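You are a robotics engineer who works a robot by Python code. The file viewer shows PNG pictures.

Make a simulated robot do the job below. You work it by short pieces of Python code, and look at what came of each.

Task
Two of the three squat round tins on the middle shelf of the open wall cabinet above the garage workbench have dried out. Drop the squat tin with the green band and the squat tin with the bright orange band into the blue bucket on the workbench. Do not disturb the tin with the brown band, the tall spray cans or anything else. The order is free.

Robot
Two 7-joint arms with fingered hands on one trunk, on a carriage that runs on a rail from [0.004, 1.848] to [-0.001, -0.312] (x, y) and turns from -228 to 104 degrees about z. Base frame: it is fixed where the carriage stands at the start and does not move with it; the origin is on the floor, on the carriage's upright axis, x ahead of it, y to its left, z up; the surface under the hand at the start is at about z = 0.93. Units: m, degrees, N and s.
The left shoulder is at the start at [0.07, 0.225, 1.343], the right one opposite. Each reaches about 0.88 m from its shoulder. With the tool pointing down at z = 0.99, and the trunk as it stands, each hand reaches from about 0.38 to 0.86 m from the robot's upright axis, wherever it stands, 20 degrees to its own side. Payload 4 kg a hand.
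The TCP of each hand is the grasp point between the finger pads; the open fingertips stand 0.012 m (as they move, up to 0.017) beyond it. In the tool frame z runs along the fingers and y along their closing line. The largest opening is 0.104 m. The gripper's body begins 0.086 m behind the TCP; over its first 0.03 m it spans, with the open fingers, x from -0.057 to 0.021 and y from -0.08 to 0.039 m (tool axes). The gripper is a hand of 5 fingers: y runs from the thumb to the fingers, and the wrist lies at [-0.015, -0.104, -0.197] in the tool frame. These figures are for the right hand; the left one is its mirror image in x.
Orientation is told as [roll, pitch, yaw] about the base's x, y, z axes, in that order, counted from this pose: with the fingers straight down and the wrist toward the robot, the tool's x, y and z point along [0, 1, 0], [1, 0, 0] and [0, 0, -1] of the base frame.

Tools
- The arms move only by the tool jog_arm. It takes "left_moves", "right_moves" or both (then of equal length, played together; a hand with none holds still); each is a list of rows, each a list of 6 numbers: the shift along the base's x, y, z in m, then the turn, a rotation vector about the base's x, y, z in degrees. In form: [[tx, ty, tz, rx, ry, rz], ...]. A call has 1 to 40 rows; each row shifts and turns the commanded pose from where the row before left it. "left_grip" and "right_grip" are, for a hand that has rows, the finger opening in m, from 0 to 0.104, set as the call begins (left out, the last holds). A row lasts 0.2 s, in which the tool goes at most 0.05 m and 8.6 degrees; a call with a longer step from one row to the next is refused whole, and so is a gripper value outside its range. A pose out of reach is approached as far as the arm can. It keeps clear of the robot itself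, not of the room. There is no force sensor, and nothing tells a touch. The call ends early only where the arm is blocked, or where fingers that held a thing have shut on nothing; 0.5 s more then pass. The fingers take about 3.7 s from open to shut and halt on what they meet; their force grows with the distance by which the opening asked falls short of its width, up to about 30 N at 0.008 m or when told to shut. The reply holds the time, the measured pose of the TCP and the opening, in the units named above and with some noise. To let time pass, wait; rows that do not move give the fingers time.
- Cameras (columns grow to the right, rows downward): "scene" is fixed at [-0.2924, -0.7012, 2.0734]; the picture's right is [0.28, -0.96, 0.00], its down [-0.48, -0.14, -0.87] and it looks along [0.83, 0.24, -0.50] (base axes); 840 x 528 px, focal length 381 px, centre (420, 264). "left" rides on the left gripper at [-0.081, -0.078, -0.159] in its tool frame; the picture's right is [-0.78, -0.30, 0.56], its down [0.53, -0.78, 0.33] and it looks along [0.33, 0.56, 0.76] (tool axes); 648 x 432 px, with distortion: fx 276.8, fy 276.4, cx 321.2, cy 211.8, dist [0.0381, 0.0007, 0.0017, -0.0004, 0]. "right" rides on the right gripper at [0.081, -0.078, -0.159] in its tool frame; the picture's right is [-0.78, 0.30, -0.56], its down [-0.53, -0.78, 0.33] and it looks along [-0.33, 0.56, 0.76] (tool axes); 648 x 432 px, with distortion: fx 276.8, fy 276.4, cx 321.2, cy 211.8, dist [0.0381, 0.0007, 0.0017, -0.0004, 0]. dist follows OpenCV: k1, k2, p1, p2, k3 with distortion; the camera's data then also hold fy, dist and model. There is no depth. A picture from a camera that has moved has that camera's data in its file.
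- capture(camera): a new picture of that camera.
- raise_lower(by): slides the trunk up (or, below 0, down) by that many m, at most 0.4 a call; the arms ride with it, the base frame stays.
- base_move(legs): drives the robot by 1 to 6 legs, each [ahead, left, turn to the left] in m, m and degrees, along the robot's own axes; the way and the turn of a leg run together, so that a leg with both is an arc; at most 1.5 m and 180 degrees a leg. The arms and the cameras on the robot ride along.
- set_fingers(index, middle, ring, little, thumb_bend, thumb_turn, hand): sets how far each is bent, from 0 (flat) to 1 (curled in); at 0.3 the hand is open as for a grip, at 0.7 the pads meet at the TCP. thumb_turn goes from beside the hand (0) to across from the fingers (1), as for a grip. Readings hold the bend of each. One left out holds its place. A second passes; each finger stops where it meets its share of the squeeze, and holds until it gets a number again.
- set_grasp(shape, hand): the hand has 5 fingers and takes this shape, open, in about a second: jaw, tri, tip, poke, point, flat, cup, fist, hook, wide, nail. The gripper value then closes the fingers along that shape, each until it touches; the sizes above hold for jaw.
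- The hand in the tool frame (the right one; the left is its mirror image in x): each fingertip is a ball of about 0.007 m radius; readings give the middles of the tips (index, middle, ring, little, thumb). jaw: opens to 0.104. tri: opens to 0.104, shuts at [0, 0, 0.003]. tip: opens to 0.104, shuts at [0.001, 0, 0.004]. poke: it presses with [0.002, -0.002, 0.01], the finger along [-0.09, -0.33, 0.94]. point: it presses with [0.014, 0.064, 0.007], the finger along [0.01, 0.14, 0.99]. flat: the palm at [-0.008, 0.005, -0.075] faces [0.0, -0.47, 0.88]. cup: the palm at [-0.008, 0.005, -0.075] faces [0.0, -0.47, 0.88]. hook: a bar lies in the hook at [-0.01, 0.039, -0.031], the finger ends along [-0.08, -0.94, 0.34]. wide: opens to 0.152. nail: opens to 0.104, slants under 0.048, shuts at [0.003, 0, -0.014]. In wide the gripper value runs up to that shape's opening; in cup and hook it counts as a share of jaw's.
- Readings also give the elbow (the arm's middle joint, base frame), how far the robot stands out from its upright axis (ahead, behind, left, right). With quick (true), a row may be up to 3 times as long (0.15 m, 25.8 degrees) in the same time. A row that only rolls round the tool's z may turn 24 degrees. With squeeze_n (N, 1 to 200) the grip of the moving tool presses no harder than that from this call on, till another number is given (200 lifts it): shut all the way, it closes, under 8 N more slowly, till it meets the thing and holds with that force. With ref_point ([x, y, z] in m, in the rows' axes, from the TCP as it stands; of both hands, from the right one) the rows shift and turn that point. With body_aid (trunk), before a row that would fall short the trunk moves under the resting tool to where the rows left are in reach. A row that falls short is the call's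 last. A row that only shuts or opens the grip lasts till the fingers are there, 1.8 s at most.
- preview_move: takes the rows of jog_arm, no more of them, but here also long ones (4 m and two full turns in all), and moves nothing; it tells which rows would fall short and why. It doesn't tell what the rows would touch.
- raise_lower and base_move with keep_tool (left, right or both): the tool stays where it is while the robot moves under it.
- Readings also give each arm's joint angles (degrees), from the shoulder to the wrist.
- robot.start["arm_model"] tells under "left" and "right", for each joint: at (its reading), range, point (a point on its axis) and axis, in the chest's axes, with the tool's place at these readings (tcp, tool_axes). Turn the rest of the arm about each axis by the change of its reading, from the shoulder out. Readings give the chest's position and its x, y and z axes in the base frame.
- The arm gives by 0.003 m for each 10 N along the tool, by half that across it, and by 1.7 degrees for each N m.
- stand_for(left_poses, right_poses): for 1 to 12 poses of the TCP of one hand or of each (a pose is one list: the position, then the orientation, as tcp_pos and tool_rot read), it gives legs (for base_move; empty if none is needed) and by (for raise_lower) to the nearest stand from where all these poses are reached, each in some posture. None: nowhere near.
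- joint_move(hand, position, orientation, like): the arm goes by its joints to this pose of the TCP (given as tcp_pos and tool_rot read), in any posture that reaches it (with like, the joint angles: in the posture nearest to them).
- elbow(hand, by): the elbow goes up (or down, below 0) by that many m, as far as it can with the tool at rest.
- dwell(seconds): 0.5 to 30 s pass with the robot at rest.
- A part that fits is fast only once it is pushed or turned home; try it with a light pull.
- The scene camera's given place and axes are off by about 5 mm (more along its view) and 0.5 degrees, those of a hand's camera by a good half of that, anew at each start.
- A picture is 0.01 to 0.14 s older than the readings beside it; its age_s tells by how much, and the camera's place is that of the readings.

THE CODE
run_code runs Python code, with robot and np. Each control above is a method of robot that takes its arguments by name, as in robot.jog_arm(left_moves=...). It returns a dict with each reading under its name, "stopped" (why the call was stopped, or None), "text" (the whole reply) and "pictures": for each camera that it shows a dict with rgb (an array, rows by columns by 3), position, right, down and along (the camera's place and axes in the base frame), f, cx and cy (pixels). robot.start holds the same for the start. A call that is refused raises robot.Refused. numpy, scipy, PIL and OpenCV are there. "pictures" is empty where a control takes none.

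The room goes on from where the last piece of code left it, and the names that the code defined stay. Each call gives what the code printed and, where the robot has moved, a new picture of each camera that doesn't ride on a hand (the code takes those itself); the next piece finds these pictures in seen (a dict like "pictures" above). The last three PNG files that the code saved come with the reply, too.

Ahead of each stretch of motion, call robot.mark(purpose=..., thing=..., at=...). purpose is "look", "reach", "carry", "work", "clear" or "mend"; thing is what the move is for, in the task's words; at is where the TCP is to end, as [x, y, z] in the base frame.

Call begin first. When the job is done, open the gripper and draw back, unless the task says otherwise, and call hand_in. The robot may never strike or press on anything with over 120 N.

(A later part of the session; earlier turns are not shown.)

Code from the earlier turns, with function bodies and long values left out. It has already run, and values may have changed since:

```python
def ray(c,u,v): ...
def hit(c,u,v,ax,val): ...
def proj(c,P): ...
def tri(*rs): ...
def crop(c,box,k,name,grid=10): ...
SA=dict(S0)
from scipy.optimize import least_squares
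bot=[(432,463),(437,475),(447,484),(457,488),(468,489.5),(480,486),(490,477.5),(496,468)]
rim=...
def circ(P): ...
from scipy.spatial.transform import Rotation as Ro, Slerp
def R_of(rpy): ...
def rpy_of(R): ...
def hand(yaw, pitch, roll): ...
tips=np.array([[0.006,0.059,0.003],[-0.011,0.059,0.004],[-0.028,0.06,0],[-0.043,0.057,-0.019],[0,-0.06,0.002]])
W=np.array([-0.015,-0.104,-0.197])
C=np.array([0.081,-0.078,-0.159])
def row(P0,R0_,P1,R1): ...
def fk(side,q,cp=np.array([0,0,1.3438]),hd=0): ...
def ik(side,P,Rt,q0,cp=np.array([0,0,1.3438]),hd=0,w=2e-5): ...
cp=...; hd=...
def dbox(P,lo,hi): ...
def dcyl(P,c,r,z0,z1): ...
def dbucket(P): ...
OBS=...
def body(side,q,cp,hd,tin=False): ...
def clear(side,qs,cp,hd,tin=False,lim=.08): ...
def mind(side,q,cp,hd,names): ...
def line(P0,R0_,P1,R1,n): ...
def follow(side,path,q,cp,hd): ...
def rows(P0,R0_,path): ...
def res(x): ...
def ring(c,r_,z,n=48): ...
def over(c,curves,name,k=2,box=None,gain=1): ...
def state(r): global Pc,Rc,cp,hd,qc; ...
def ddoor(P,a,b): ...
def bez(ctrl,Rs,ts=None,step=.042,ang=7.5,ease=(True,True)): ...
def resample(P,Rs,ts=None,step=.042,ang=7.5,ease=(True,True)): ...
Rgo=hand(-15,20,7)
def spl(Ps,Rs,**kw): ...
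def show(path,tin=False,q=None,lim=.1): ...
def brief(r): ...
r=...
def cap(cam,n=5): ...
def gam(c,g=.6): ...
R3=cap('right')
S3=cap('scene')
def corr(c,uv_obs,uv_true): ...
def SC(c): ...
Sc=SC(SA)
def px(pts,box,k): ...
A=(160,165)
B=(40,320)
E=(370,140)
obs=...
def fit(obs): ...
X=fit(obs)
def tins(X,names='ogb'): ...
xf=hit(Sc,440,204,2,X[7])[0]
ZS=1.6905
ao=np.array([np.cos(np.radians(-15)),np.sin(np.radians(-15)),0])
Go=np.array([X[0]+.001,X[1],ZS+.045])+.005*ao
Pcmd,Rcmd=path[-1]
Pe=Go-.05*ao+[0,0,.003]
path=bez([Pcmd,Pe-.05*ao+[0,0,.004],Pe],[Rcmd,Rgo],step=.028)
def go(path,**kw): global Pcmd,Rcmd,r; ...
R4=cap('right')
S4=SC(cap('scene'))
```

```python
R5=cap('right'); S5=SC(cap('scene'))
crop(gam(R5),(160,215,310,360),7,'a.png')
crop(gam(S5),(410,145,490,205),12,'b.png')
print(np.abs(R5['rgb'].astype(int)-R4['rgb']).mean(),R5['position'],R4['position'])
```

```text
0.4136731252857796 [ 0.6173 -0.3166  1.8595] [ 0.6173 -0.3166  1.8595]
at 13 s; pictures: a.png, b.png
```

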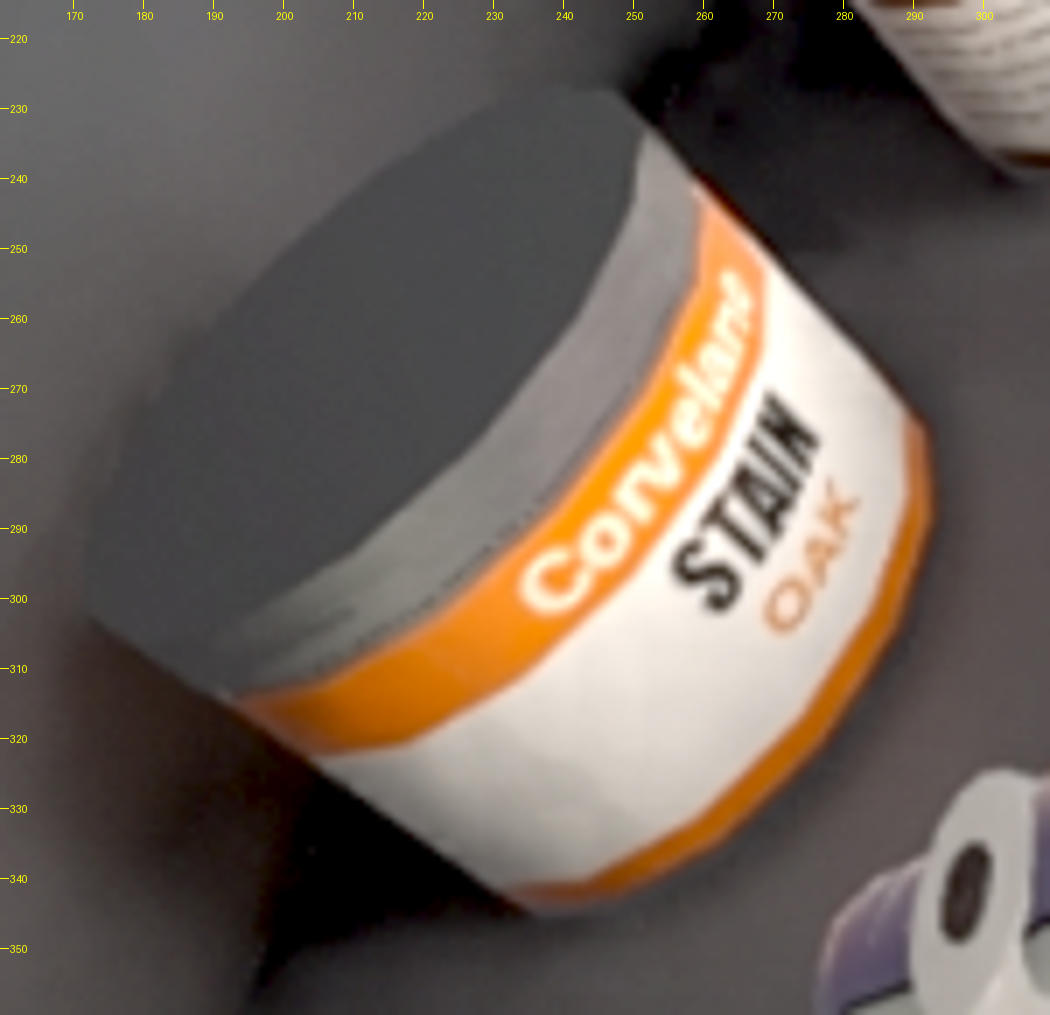

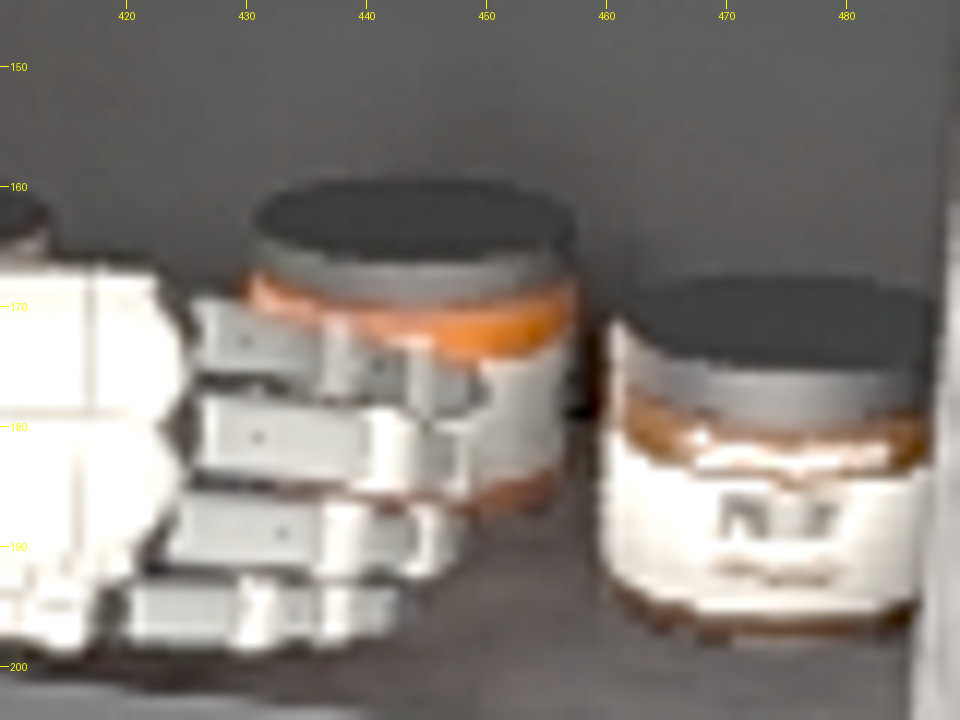

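```python
A=(160,215);E=(410,145)
ob2=[(1,R5,px([(86,570),(130,420),(200,330),(300,228),(400,158),(480,105),(590,87),(640,140),(630,220),(575,320),(470,448),(350,552),(250,605)],A,7)),
(0,R5,px([(550,916),(630,897),(720,843),(825,745),(895,630),(934,510),(930,440)],A,7)),
(1,S5,px([(255,220),(310,190),(415,178),(520,192),(572,225),(520,254),(415,264),(310,250)],E,12))]
for top,c,pts in ob2: print(circ(np.array([hit(c,u,v,2,X[7]+top*X[8]) for u,v in pts])))
print('back wall',hit(Sc,365,171,2,ZS),hit(Sc,455,179,2,ZS),hit(R5,198,350,2,ZS),hit(R5,143,70,2,1.915))
print(r['right_finger_gap'], robot.capture(camera='right').keys())
```

```text
(array([ 0.8153, -0.4586,  0.0419]), np.float64(0.001802034691423017))
(array([ 0.8151, -0.4585,  0.0423]), np.float64(0.00035255656537734603))
(array([ 0.8184, -0.4598,  0.0383]), np.float64(0.0015967993080653886))
back wall [ 0.8699 -0.178   1.6905] [ 0.8723 -0.4854  1.6905] [ 0.8717 -0.4181  1.6905] [ 0.8844 -0.6429  1.915 ]
0.0948 dict_keys(['stopped', 'text', 'taken', 'pictures'])
at 13 s; pictures: none, as the robot has not moved
```

```python
X[0:2]=[.8155,-.459]; X[6]=.0418
for n,i in zip(('orange','green','brown'),(0,2,4)): OBS[n]=(lambda i:lambda P:dcyl(P,X[i:i+2],X[6],ZS,ZS+.064))(i)
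Rgg=hand(8,20,7); ag=np.array([np.cos(np.radians(8)),np.sin(np.radians(8)),0])
Gg=np.array([X[2]+.001,X[3],ZS+.045])+.005*ag
Pe=Gg-.055*ag+[0,0,.003]
path=bez([Pcmd,Pcmd+[-.045,.03,.004],Pe-.075*ag+[0,0,.004],Pe],[Rcmd,Rgg,Rgg],[0,.85,1],step=.028)
qs=show(path)
print(robot.preview_move(right_moves=rows(Pcmd,Rcmd,path))['text'][:80])
for yw in(-15,-20,-25):
    print(yw,robot.preview_move(right_moves=[row(Pcmd,Rcmd,np.array([.821,-.46,1.745]),hand(yw,20,7))])['text'][:160])
```

```text
7 0.0 {'bot': (0.088, 3), 'mid': (0.013, 6), 'top': (0.046, 0), 'bottles': (0.044, 6), 'orange': (0.047, 6), 'green': (0.023, 6), 'brown': (0.047, 0), 'purple': (0.062, 6)}
[ 0.699 -0.431  1.74 ] [ 92.  17.  11.  78. -51. -86.  72.] [ 0.46 -0.22  1.47] 0.537
[ 0.684 -0.413  1.741] [ 91.  16.  12.  84. -48. -89.  67.] [ 0.47 -0.21  1.47] 0.518
[ 0.676 -0.389  1.741] [ 91.  14.  13.  88. -46. -92.  63.] [ 0.47 -0.2   1.47] 0.503
[ 0.681 -0.364  1.741] [ 91.  12.  13.  89. -43. -93.  62.] [ 0.47 -0.19  1.47] 0.499
[ 0.7   -0.347  1.74 ] [ 91.  11.  14.  87. -39. -91.  61.] [ 0.46 -0.18  1.47] 0.506
[ 0.718 -0.341  1.739] [ 92.  11.  15.  84. -38. -89.  63.] [ 0.46 -0.18  1.47] 0.517
[ 0.73  -0.339  1.738] [ 92.  11.  15.  82. -38. -87.  64.] [ 0.46 -0.18  1.47] 0.525
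every row is in reach
right fingertips at the last pose, as now bent (base frame
-15 every row is in reach
right fingertips at the last pose, as now bent (base frame): [[0.812, -0.514, 1.756], [0.806, -0.515, 1.74], [0.796, -0.514, 1.726], [0.77
-20 every row is in reach
right fingertips at the last pose, as now bent (base frame): [[0.807, -0.514, 1.756], [0.801, -0.513, 1.74], [0.792, -0.512, 1.726], [0.77
-25 right hand would fall short: row 1 (row 1: the arm is stretched; short by 0.007 m and 1.0 degrees; no clear posture reaches the last pose from here; it does wit
at 13 s; pictures: scene
```

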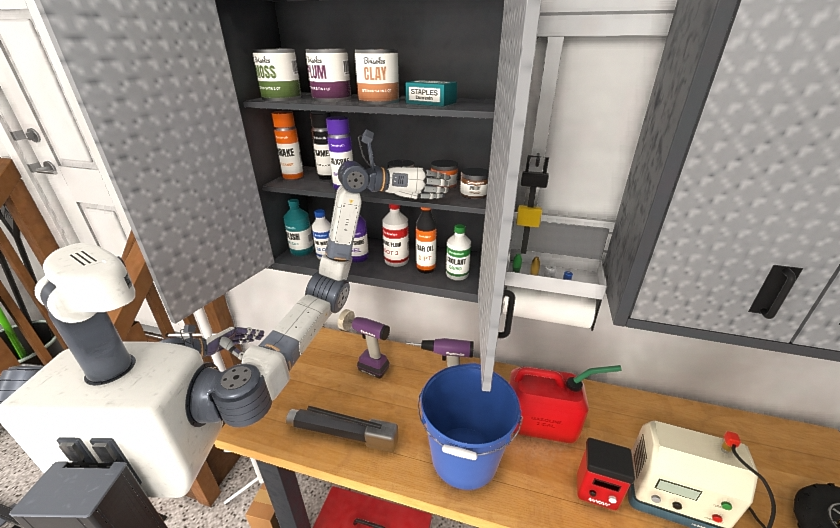

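```python
robot.mark(purpose='reach',thing='squat tin with the green band',at=Gg.tolist())
go(path,right_grip=0.104)
R6=cap('right'); S6=SC(cap('scene'))
over(gam(R6),tins(X),'r.png',2)
over(gam(S6),tins(X),'a.png',6,(280,100,500,230))
print(clear('right',[ik('right',Gg,Rgg,qc,cp,hd)[0]],cp,hd))
```

```text
{'stopped': None, 'time': 15.9, 'right_tcp_pos': [0.7317, -0.338, 1.7371], 'right_tool_rot': [70.2, -7.3, -81.8], 'right_finger_gap': 0.0959, 'right_bend': [0.3, 0.3, 0.3, 0.3, 0.34, 0.97], 'right_joint angles': [91.1, 13.7, 11.1, 82.0, -34.6, -89.1, 66.3], 'right_elbow': [0.4657, -0.1969, 1.4698], 'chest position': [0.0001, 0.0004, 1.441]}
cmd [ 0.7298 -0.3385  1.7385] err [ 0.0019  0.0005 -0.0014]
{'mid': (0.01, 0), 'top': (0.029, 0), 'bottles': (0.041, 0), 'purple': (0.036, 0), 'orange': (0.022, 0), 'green': (0.006, 0)}
at 17 s; pictures: scene, r.png, a.png
```

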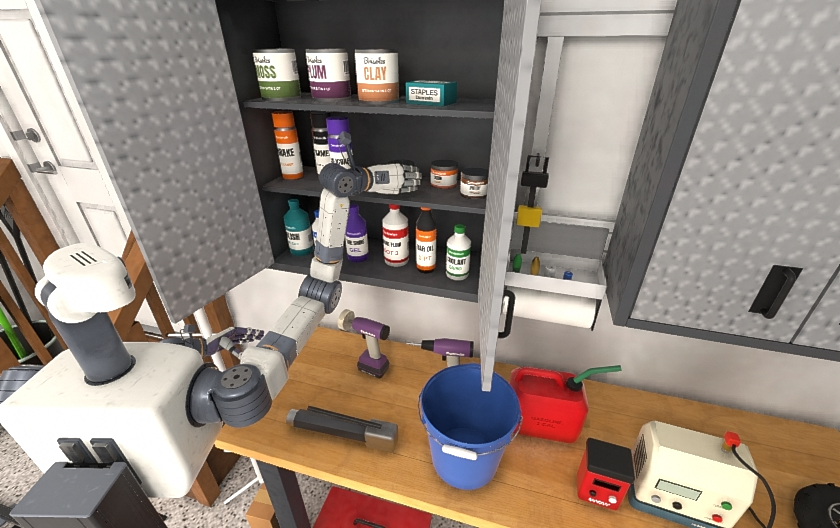

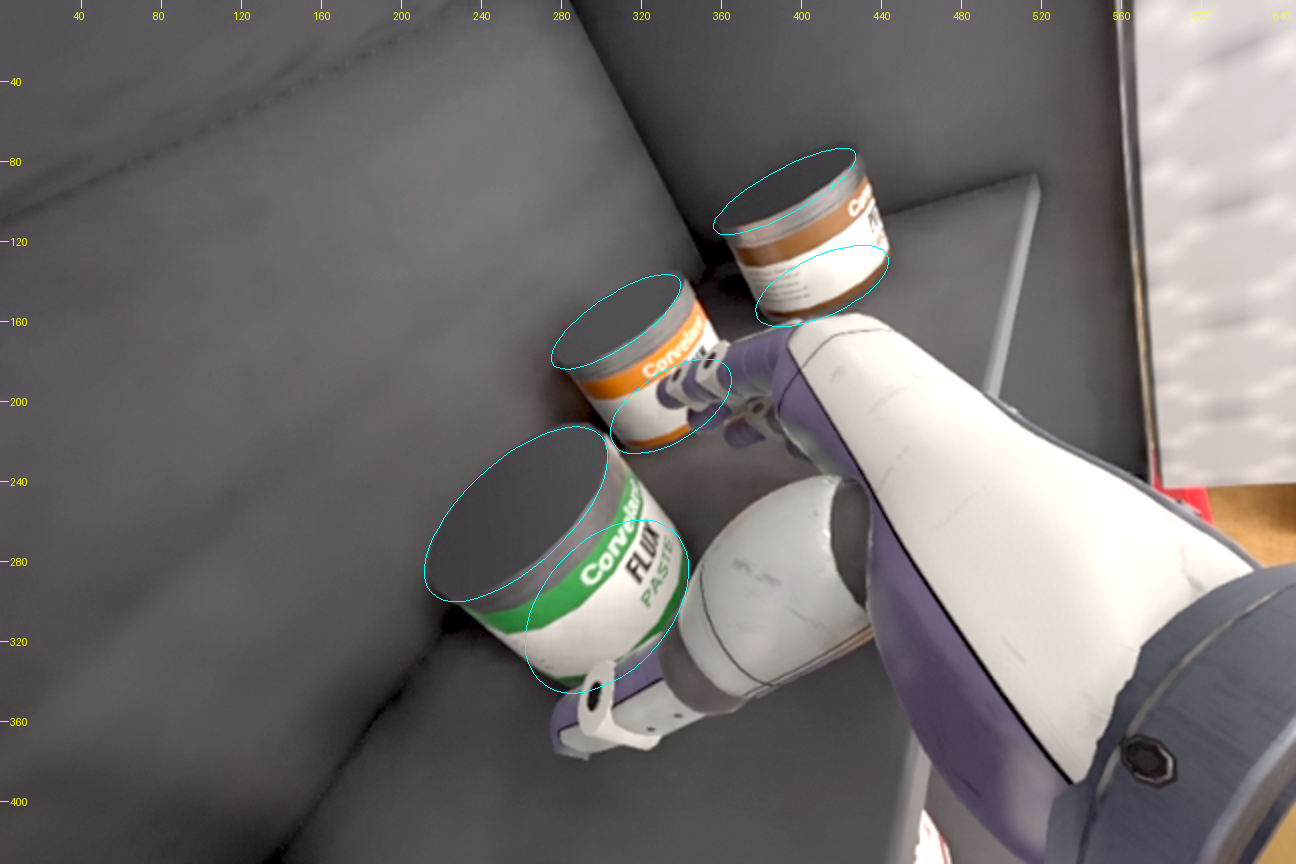

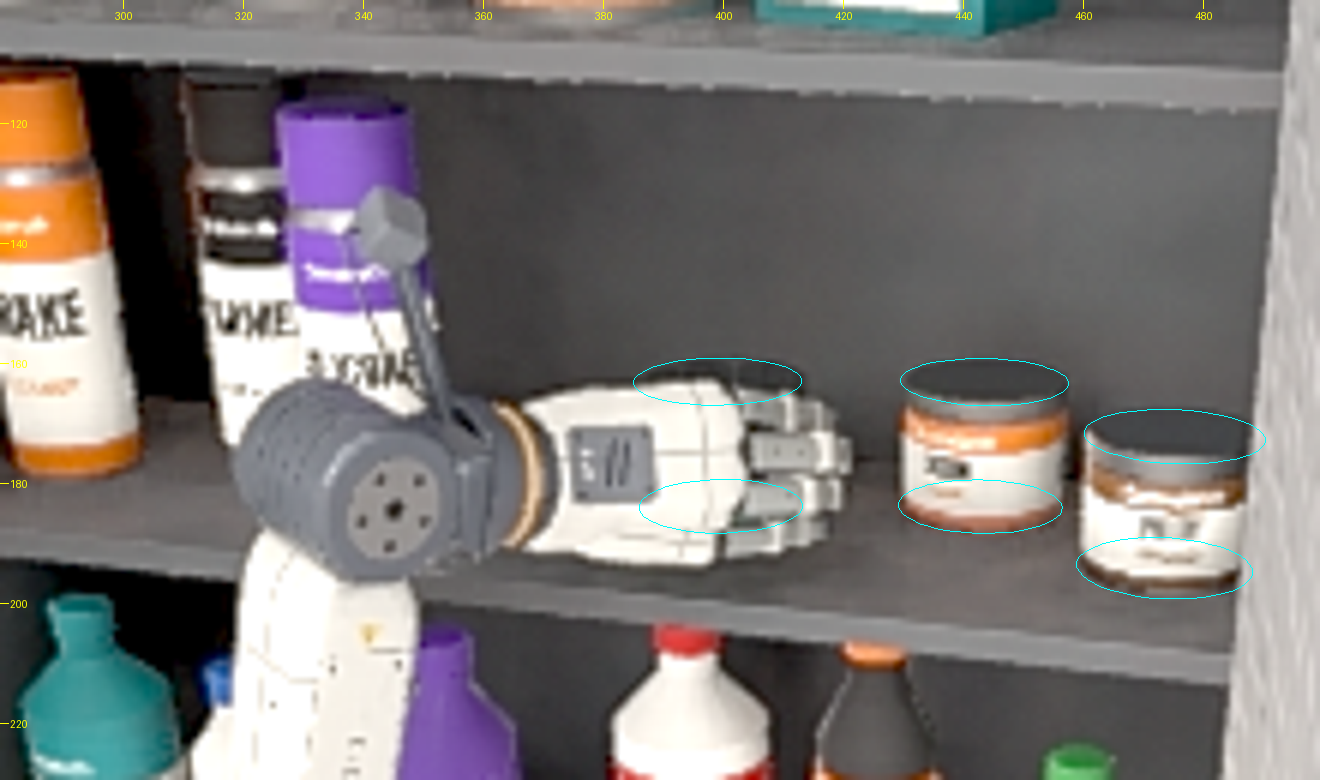

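```python
print(r['right_fingertips'])
Gg2=Gg+[-.002,-.001,.001]
path=bez([Pcmd,Gg2],[Rcmd,Rgg],step=.022)
go(path); print(r['right_fingertips'])
R7=cap('right',2)
over(gam(R7),tins(X),'r.png',2)
```

```text
[[0.0051, 0.0587, 0.0021], [-0.0114, 0.0597, 0.0048], [-0.0275, 0.0589, 0.0005], [-0.0426, 0.0574, -0.0185], [0.0002, -0.0594, 0.0005]]
{'stopped': None, 'time': 20.5, 'right_tcp_pos': [0.7819, -0.3327, 1.7354], 'right_tool_rot': [70.2, -7.2, -81.8], 'right_finger_gap': 0.0959, 'right_bend': [0.3, 0.3, 0.3, 0.3, 0.34, 0.97], 'right_joint angles': [93.3, 13.6, 10.6, 70.0, -35.7, -81.1, 72.1], 'right_elbow': [0.4643, -0.1967, 1.4799], 'chest position': [-0.0001, 0.0003, 1.441]}
cmd [ 0.7823 -0.3319  1.7365] err [-0.0004 -0.0008 -0.0011]
[[0.0051, 0.0587, 0.0021], [-0.0114, 0.0597, 0.0048], [-0.0275, 0.0589, 0.0005], [-0.0426, 0.0574, -0.0185], [0.0002, -0.0594, 0.0005]]
at 21 s; pictures: scene, r.png
```

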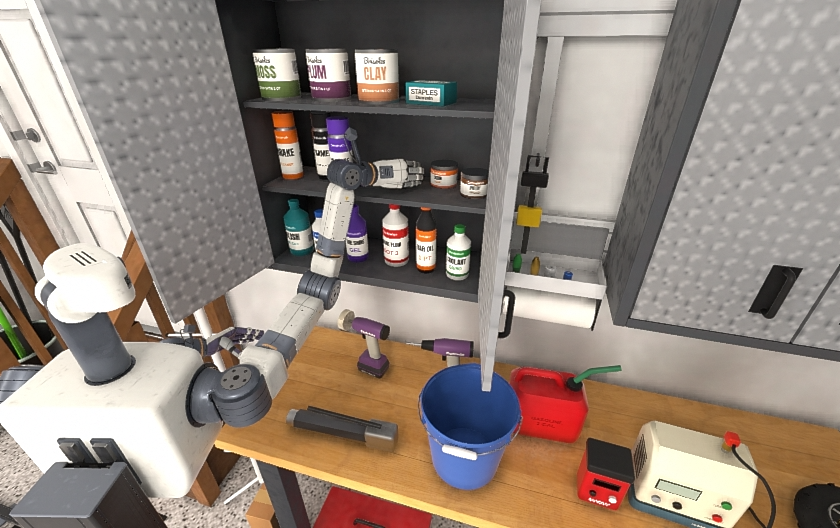

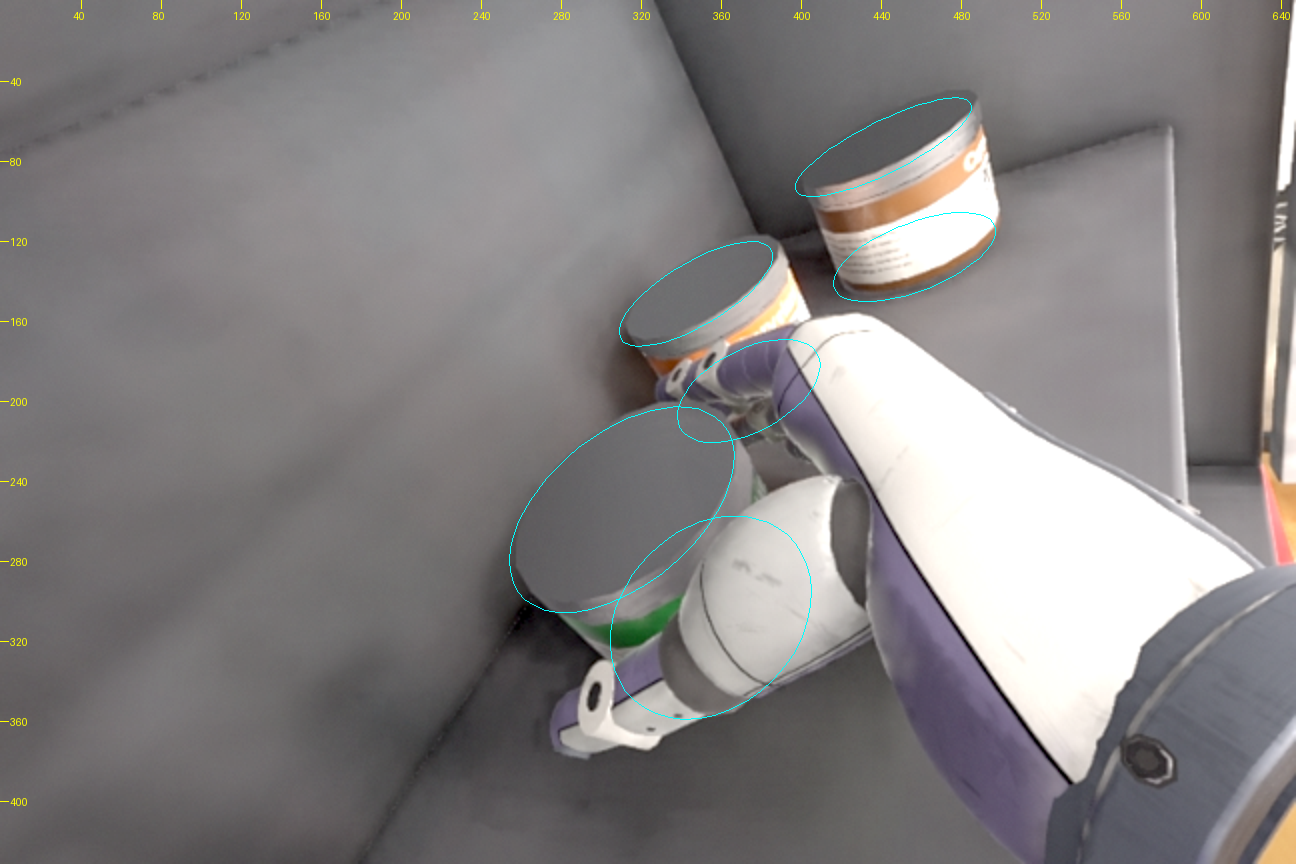

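```python
go([(Pcmd,Rcmd)],right_grip=0.0,squeeze_n=20); print(r['right_fingertips'])
R8=cap('right',1)
over(gam(R8),tins(X),'r.png',2)
```

```text
{'stopped': None, 'time': 24.5, 'right_tcp_pos': [0.7818, -0.3324, 1.7353], 'right_tool_rot': [70.1, -7.0, -81.8], 'right_finger_gap': 0.0747, 'right_bend': [0.36, 0.39, 0.41, 0.42, 0.46, 0.99], 'right_joint angles': [93.4, 13.6, 10.7, 70.0, -35.6, -81.2, 72.2], 'right_elbow': [0.4622, -0.1938, 1.4825], 'chest position': [-0.0001, 0.0004, 1.441]}
cmd [ 0.7823 -0.3319  1.7365] err [-0.0005 -0.0005 -0.0012]
[[0.0062, 0.0505, 0.0043], [-0.0111, 0.047, 0.0035], [-0.0266, 0.046, 0.0002], [-0.0423, 0.0447, -0.0124], [0.0012, -0.0427, 0.0028]]
at 25 s; pictures: scene, r.png
```

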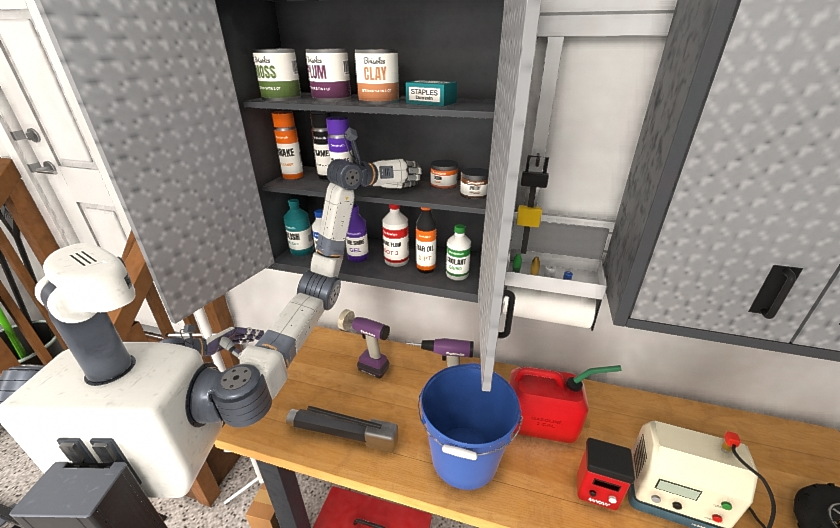

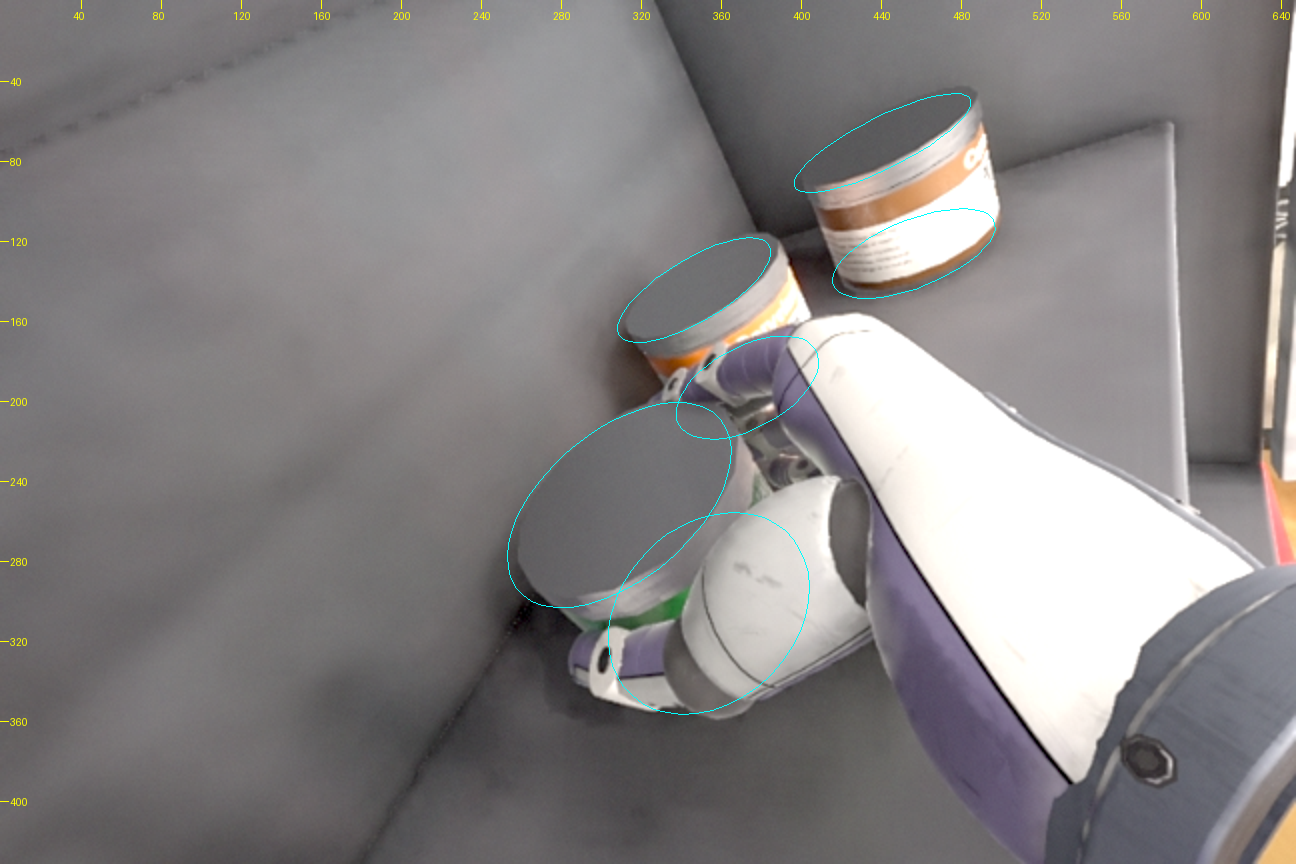

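```python
zb=hit(Sc,477,301,0,.612)[2]; print(zb,'doorR',hit(Sc,482,390,2,zb),hit(Sc,490,391,2,zb),hit(Sc,477,301,2,zb))
print(circ(np.array([hit(Sc,u,v,2,.93) for u,v in bot])),[circ(np.array([hit(Sc,u,v,2,z) for u,v in rim]))[0] for z in (1.18,1.195)])
BK=np.array([.445,-.636])
OBS['doorR']=lambda P:ddoor(P,[.615,-.622],[.288,-.684])
Bd=np.array([.455,-.64,1.15]); Rb=hand(-15,55,0)
def carry(P,Rg,out):
    Ps=[P,P+out*.012+[0,0,.011],P+out*.06+[0,0,.015],[.64,P[1]+out[1]*.15-.008,1.752],[.555,-.41,1.70],[.522,-.46,1.53],[.50,-.52,1.36],[.468,-.605,1.25],Bd]
    return Ps
Ps=carry(Pcmd,Rcmd,-ag)
Rs=[Rcmd,Rcmd,Rcmd,hand(0,19,7),hand(-18,16,7),hand(-28,18,7),hand(-24,32,4),hand(-18,46,2),Rb]
stp=lambda P:np.interp(P[:,0],[.58,.70],[.042,.025])
path=spl(Ps,Rs,step=stp)
g=OBS.pop('green')
qs=show(path)
def tinclear(path,Rg,c_off):
    pts=np.vstack([ring(c_off,.042,-.045,24),ring(c_off,.042,.019,24)])@Rg; out={}
    for i,(P,Rt) in enumerate(path):
        for n,f in OBS.items():
            d=f(pts@Rt.T+P).min()
            if d<out.get(n,(.1,))[0]: out[n]=(round(float(d),3),i)
    print('tin',out,[round(float(OBS['mid'](pts@Rt.T+P).min()),3) for P,Rt in path[:14]])
tinclear(path,Rcmd,-.005*ag)
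print(robot.preview_move(right_moves=rows(Pcmd,Rcmd,path))['text'][:200])
```

```text
1.421748670964391 doorR [ 0.2917 -0.6755  1.4217] [ 0.2938 -0.6925  1.4217] [ 0.612  -0.6163  1.4217]
(array([ 0.45  , -0.6353,  0.1035]), np.float64(0.002108537341190167)) [array([ 0.4616, -0.6388,  0.1438]), array([ 0.449 , -0.6399,  0.1414])]
25 0.0 {'bot': (0.06, 15), 'mid': (0.022, 0), 'top': (0.02, 0), 'bottles': (0.052, 0), 'purple': (0.046, 0), 'orange': (0.025, 0), 'doorR': (0.058, 18), 'gun': (0.093, 17), 'bucket': (0.023, 24)}
[ 0.771 -0.333  1.747] [ 95.  14.  10.  70. -36. -83.  71.] [ 0.46 -0.19  1.49] 0.563
[ 0.749 -0.336  1.753] [ 95.  14.  10.  74. -36. -86.  69.] [ 0.46 -0.19  1.49] 0.55
[ 0.725 -0.34   1.752] [ 94.  14.  11.  80. -35. -90.  66.] [ 0.46 -0.2   1.48] 0.532
[ 0.701 -0.344  1.751] [ 93.  14.  10.  85. -37. -93.  65.] [ 0.46 -0.19  1.48] 0.515
[ 0.676 -0.349  1.753] [ 93.  14.   9.  89. -39. -96.  64.] [ 0.46 -0.2   1.48] 0.5
[ 0.648 -0.358  1.753] [ 92.  15.   9.  93. -41. -99.  62.] [ 0.47 -0.2   1.47] 0.482
[ 0.617 -0.371  1.746] [  91.   16.    7.   99.  -45. -101.   61.] [ 0.47 -0.21  1.46] 0.461
[ 0.587 -0.388  1.731] [  88.   18.    7.  105.  -49. -103.   60.] [ 0.47 -0.22  1.45] 0.435
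[ 0.56  -0.406  1.707] [  83.   20.    7.  111.  -53. -104.   61.] [ 0.46 -0.23  1.42] 0.408
[ 0.541 -0.422  1.674] [  77.   21.    9.  117.  -54. -104.   60.] [ 0.46 -0.24  1.39] 0.38
[ 0.53  -0.435  1.637] [  70.   22.   13.  122.  -54. -104.   60.] [ 0.45 -0.25  1.35] 0.354
[ 0.525 -0.445  1.598] [  62.   21.   16.  126.  -54. -102.   62.] [ 0.44 -0.25  1.31] 0.334
[ 0.523 -0.454  1.558] [ 54.  20.  20. 129. -55. -99.  66.] [ 0.42 -0.25  1.27] 0.32
[ 0.521 -0.463  1.518] [ 47.  18.  23. 131. -54. -97.  69.] [ 0.39 -0.24  1.24] 0.309
[ 0.519 -0.472  1.478] [ 42.  16.  28. 133. -52. -96.  70.] [ 0.37 -0.24  1.21] 0.301
[ 0.515 -0.483  1.439] [ 36.  15.  33. 134. -48. -95.  70.] [ 0.35 -0.24  1.19] 0.296
[ 0.509 -0.498  1.401] [ 32.  13.  38. 134. -44. -93.  70.] [ 0.33 -0.23  1.17] 0.294
[ 0.501 -0.517  1.365] [ 28.  12.  44. 134. -39. -91.  69.] [ 0.31 -0.24  1.16] 0.298
[ 0.492 -0.54   1.333] [ 25.  12.  50. 132. -33. -90.  67.] [ 0.29 -0.24  1.15] 0.307
[ 0.482 -0.566  1.303] [ 22.  13.  56. 129. -27. -89.  64.] [ 0.28 -0.26  1.14] 0.322
[ 0.473 -0.591  1.272] [ 19.  15.  61. 125. -22. -87.  61.] [ 0.27 -0.27  1.14] 0.341
[ 0.466 -0.612  1.237] [ 17.  15.  65. 121. -18. -85.  59.] [ 0.25 -0.27  1.13] 0.362
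[ 0.46  -0.626  1.199] [ 14.  15.  68. 116. -16. -82.  57.] [ 0.24 -0.28  1.13] 0.383
[ 0.457 -0.635  1.168] [ 13.  14.  69. 112. -15. -80.  56.] [ 0.23 -0.28  1.13] 0.4
[ 0.455 -0.64   1.15 ] [ 12.  14.  69. 110. -14. -79.  56.] [ 0.22 -0.28  1.12] 0.411
tin {'mid': (0.011, 0), 'bottles': (0.042, 0), 'purple': (0.088, 2), 'orange': (0.051, 0), 'bot': (0.055, 14), 'doorR': (0.078, 17), 'bucket': (0.048, 20)} [0.011, 0.017, 0.016, 0.016, 0.017, 0.017, 0.012, 0.019, 0.046, 0.068, 0.08, 0.099, 0.127, 0.161]
every row is in reach
right fingertips at the last pose, as now bent (base frame): [[0.449, -0.691, 1.15], [0.436, -0.684, 1.14], [0.422, -0.679, 1.134], [0.403, -0.673, 1.136], [0.468, -0.6, 1.148]]
at 25 s; pictures: scene
```

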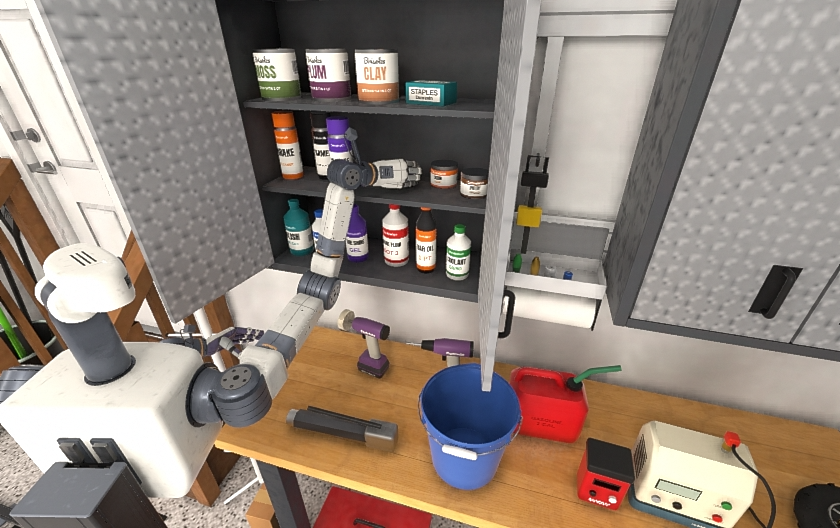

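```python
BK=np.array([.448,-.636])
Bd=np.array([.458,-.642,1.165]); Rb=hand(-18,58,0)
Ps=[Pcmd,Pcmd-ag*.012+[0,0,.010],Pcmd-ag*.06+[0,0,.014],[.665,-.352,1.754],[.595,-.38,1.748],[.54,-.42,1.68],[.52,-.46,1.53],[.50,-.52,1.365],[.47,-.605,1.26],Bd]
Rs=[Rcmd,Rcmd,Rcmd,hand(3,19,7),hand(-8,16,7),hand(-20,14,7),hand(-28,18,7),hand(-24,33,4),hand(-20,48,2),Rb]
path=spl(Ps,Rs,step=stp)
qs,e=follow('right',path,qc,cp,hd); cl=clear('right',qs,cp,hd); print(cl); tinclear(path,Rcmd,-.005*ag)
ws=[]
for seed in ([20,-15,75,110,-40,-60,56],[12,14,69,110,-14,-79,56],[0,40,50,110,10,-90,56],[-10,60,40,110,30,-90,56]):
    q,_=ik('right',Bd,Rb,np.array(seed,float),cp,hd); w=mind('right',q,cp,hd,['bucket'])[0]; ws.append(w); print(fk('right',q,cp,hd)[2][3],w)
t=robot.preview_move(right_moves=rows(Pcmd,Rcmd,path))['text']
if t.startswith('every') and min(ws)>.02:
    robot.mark(purpose='carry',thing='squat tin with the green band',at=Bd.tolist())
    go(path)
    R9=cap('right',1); over(R9,[ring(BK,.142,1.19),ring(BK,.10,.935)],'r.png',2)
```

```text
{'mid': (0.021, 0), 'top': (0.021, 0), 'bottles': (0.051, 0), 'purple': (0.047, 0), 'orange': (0.026, 0), 'bot': (0.06, 15), 'doorR': (0.052, 19), 'bucket': (0.037, 24)}
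tin {'mid': (0.011, 0), 'bottles': (0.041, 0), 'purple': (0.089, 2), 'orange': (0.051, 0), 'bot': (0.056, 14), 'doorR': (0.073, 18), 'bucket': (0.055, 20)} [0.011, 0.016, 0.015, 0.015, 0.017, 0.02, 0.02, 0.022, 0.046, 0.07, 0.079, 0.095, 0.121, 0.153]
[ 0.3077 -0.2428  1.1563] 0.03713440082508729
[ 0.2403 -0.2894  1.1333] 0.03713216808439303
[ 0.1641 -0.3548  1.1408] 0.03713222885183658
[ 0.1183 -0.4029  1.1687] 0.037132605624534895
{'stopped': None, 'time': 30.6, 'right_tcp_pos': [0.457, -0.6415, 1.1645], 'right_tool_rot': [32.2, 0.0, -107.8], 'right_finger_gap': 0.0747, 'right_bend': [0.36, 0.39, 0.41, 0.42, 0.47, 0.99], 'right_joint angles': [17.1, 15.5, 68.6, 109.5, -20.8, -82.3, 53.9], 'right_elbow': [0.2504, -0.2746, 1.1385], 'chest position': [0.0007, -0.0005, 1.4429]}
cmd [ 0.458 -0.642  1.165] err [-0.001   0.0005 -0.0005]
at 31 s; pictures: scene, r.png
```

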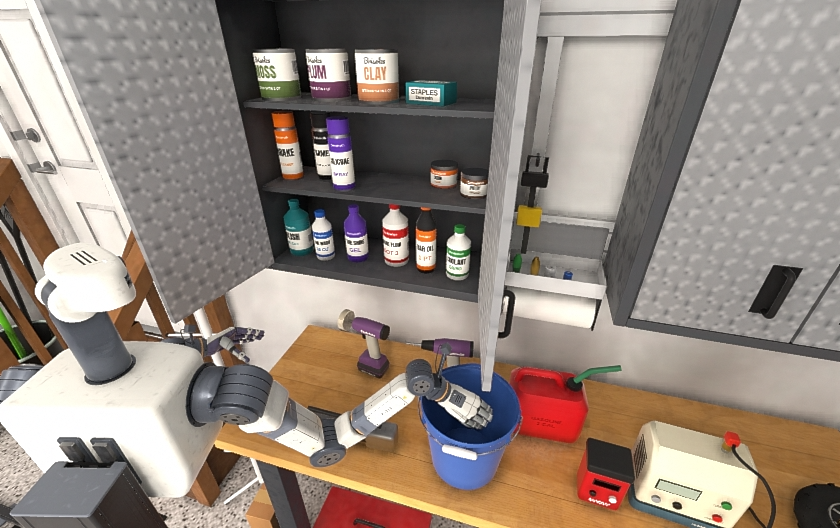

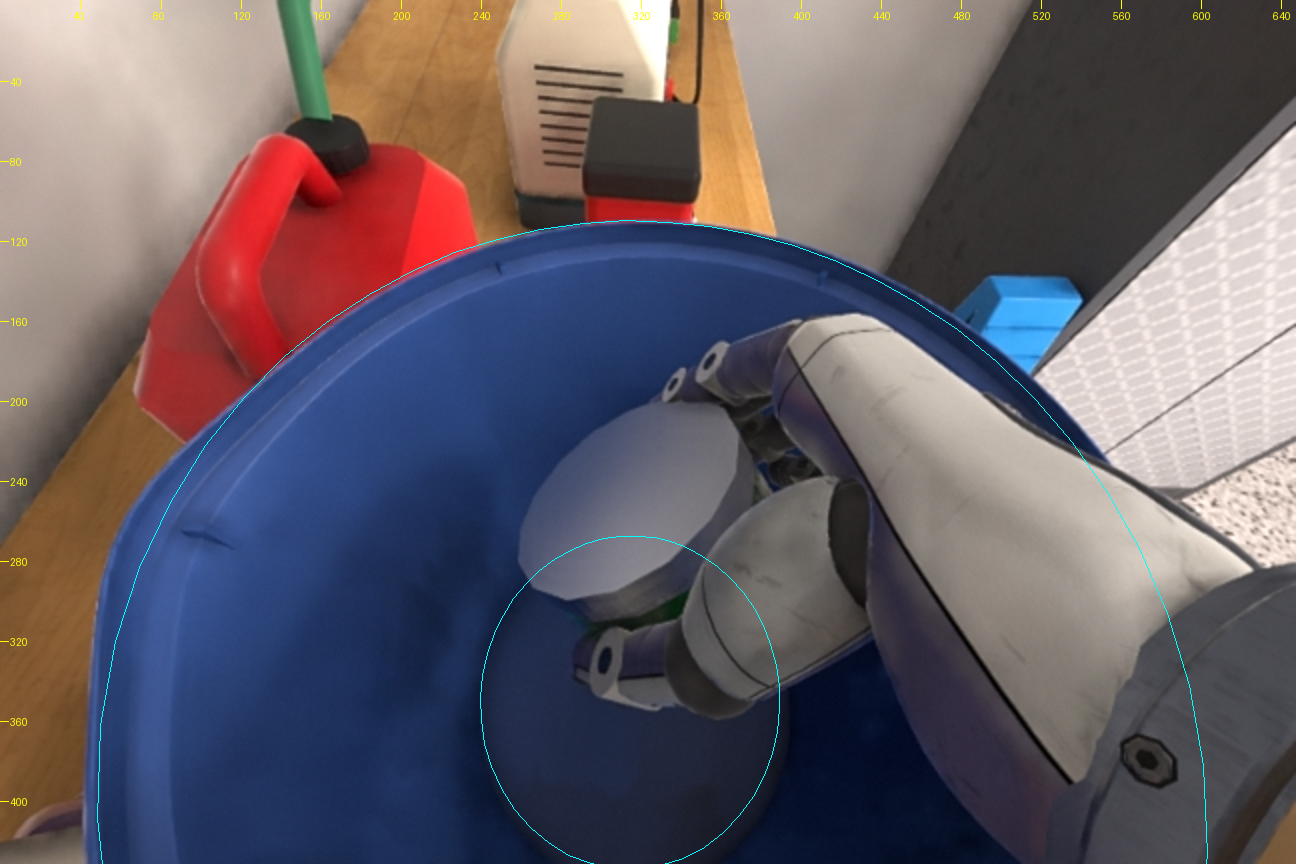

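```python
robot.mark(purpose='clear',thing='squat tin with the green band',at=Bd.tolist())
go([(Pcmd,Rcmd)],right_grip=0.104); print(r['right_fingertips'])
R10=cap('right',1); crop(gam(R10),(0,0,648,432),2,'r.png',40)
S10=SC(cap('scene',2)); over(gam(S10),tins(X,'ob'),'a.png',10,(400,140,500,215))
```

```text
{'stopped': None, 'time': 32.2, 'right_tcp_pos': [0.455, -0.6404, 1.1632], 'right_tool_rot': [32.2, 0.0, -107.8], 'right_finger_gap': 0.0973, 'right_bend': [0.3, 0.3, 0.3, 0.34, 0.35, 0.98], 'right_joint angles': [17.1, 15.4, 68.6, 109.6, -20.9, -82.3, 53.9], 'right_elbow': [0.2528, -0.2777, 1.1395], 'chest position': [0.0004, 0.0, 1.4429]}
cmd [ 0.458 -0.642  1.165] err [-0.003   0.0016 -0.0018]
[[0.0063, 0.0582, 0.0028], [-0.0108, 0.0586, 0.0041], [-0.0285, 0.0603, -0.0003], [-0.0419, 0.0529, -0.0174], [-0.0005, -0.0588, 0.0011]]
at 33 s; pictures: scene, r.png, a.png
```

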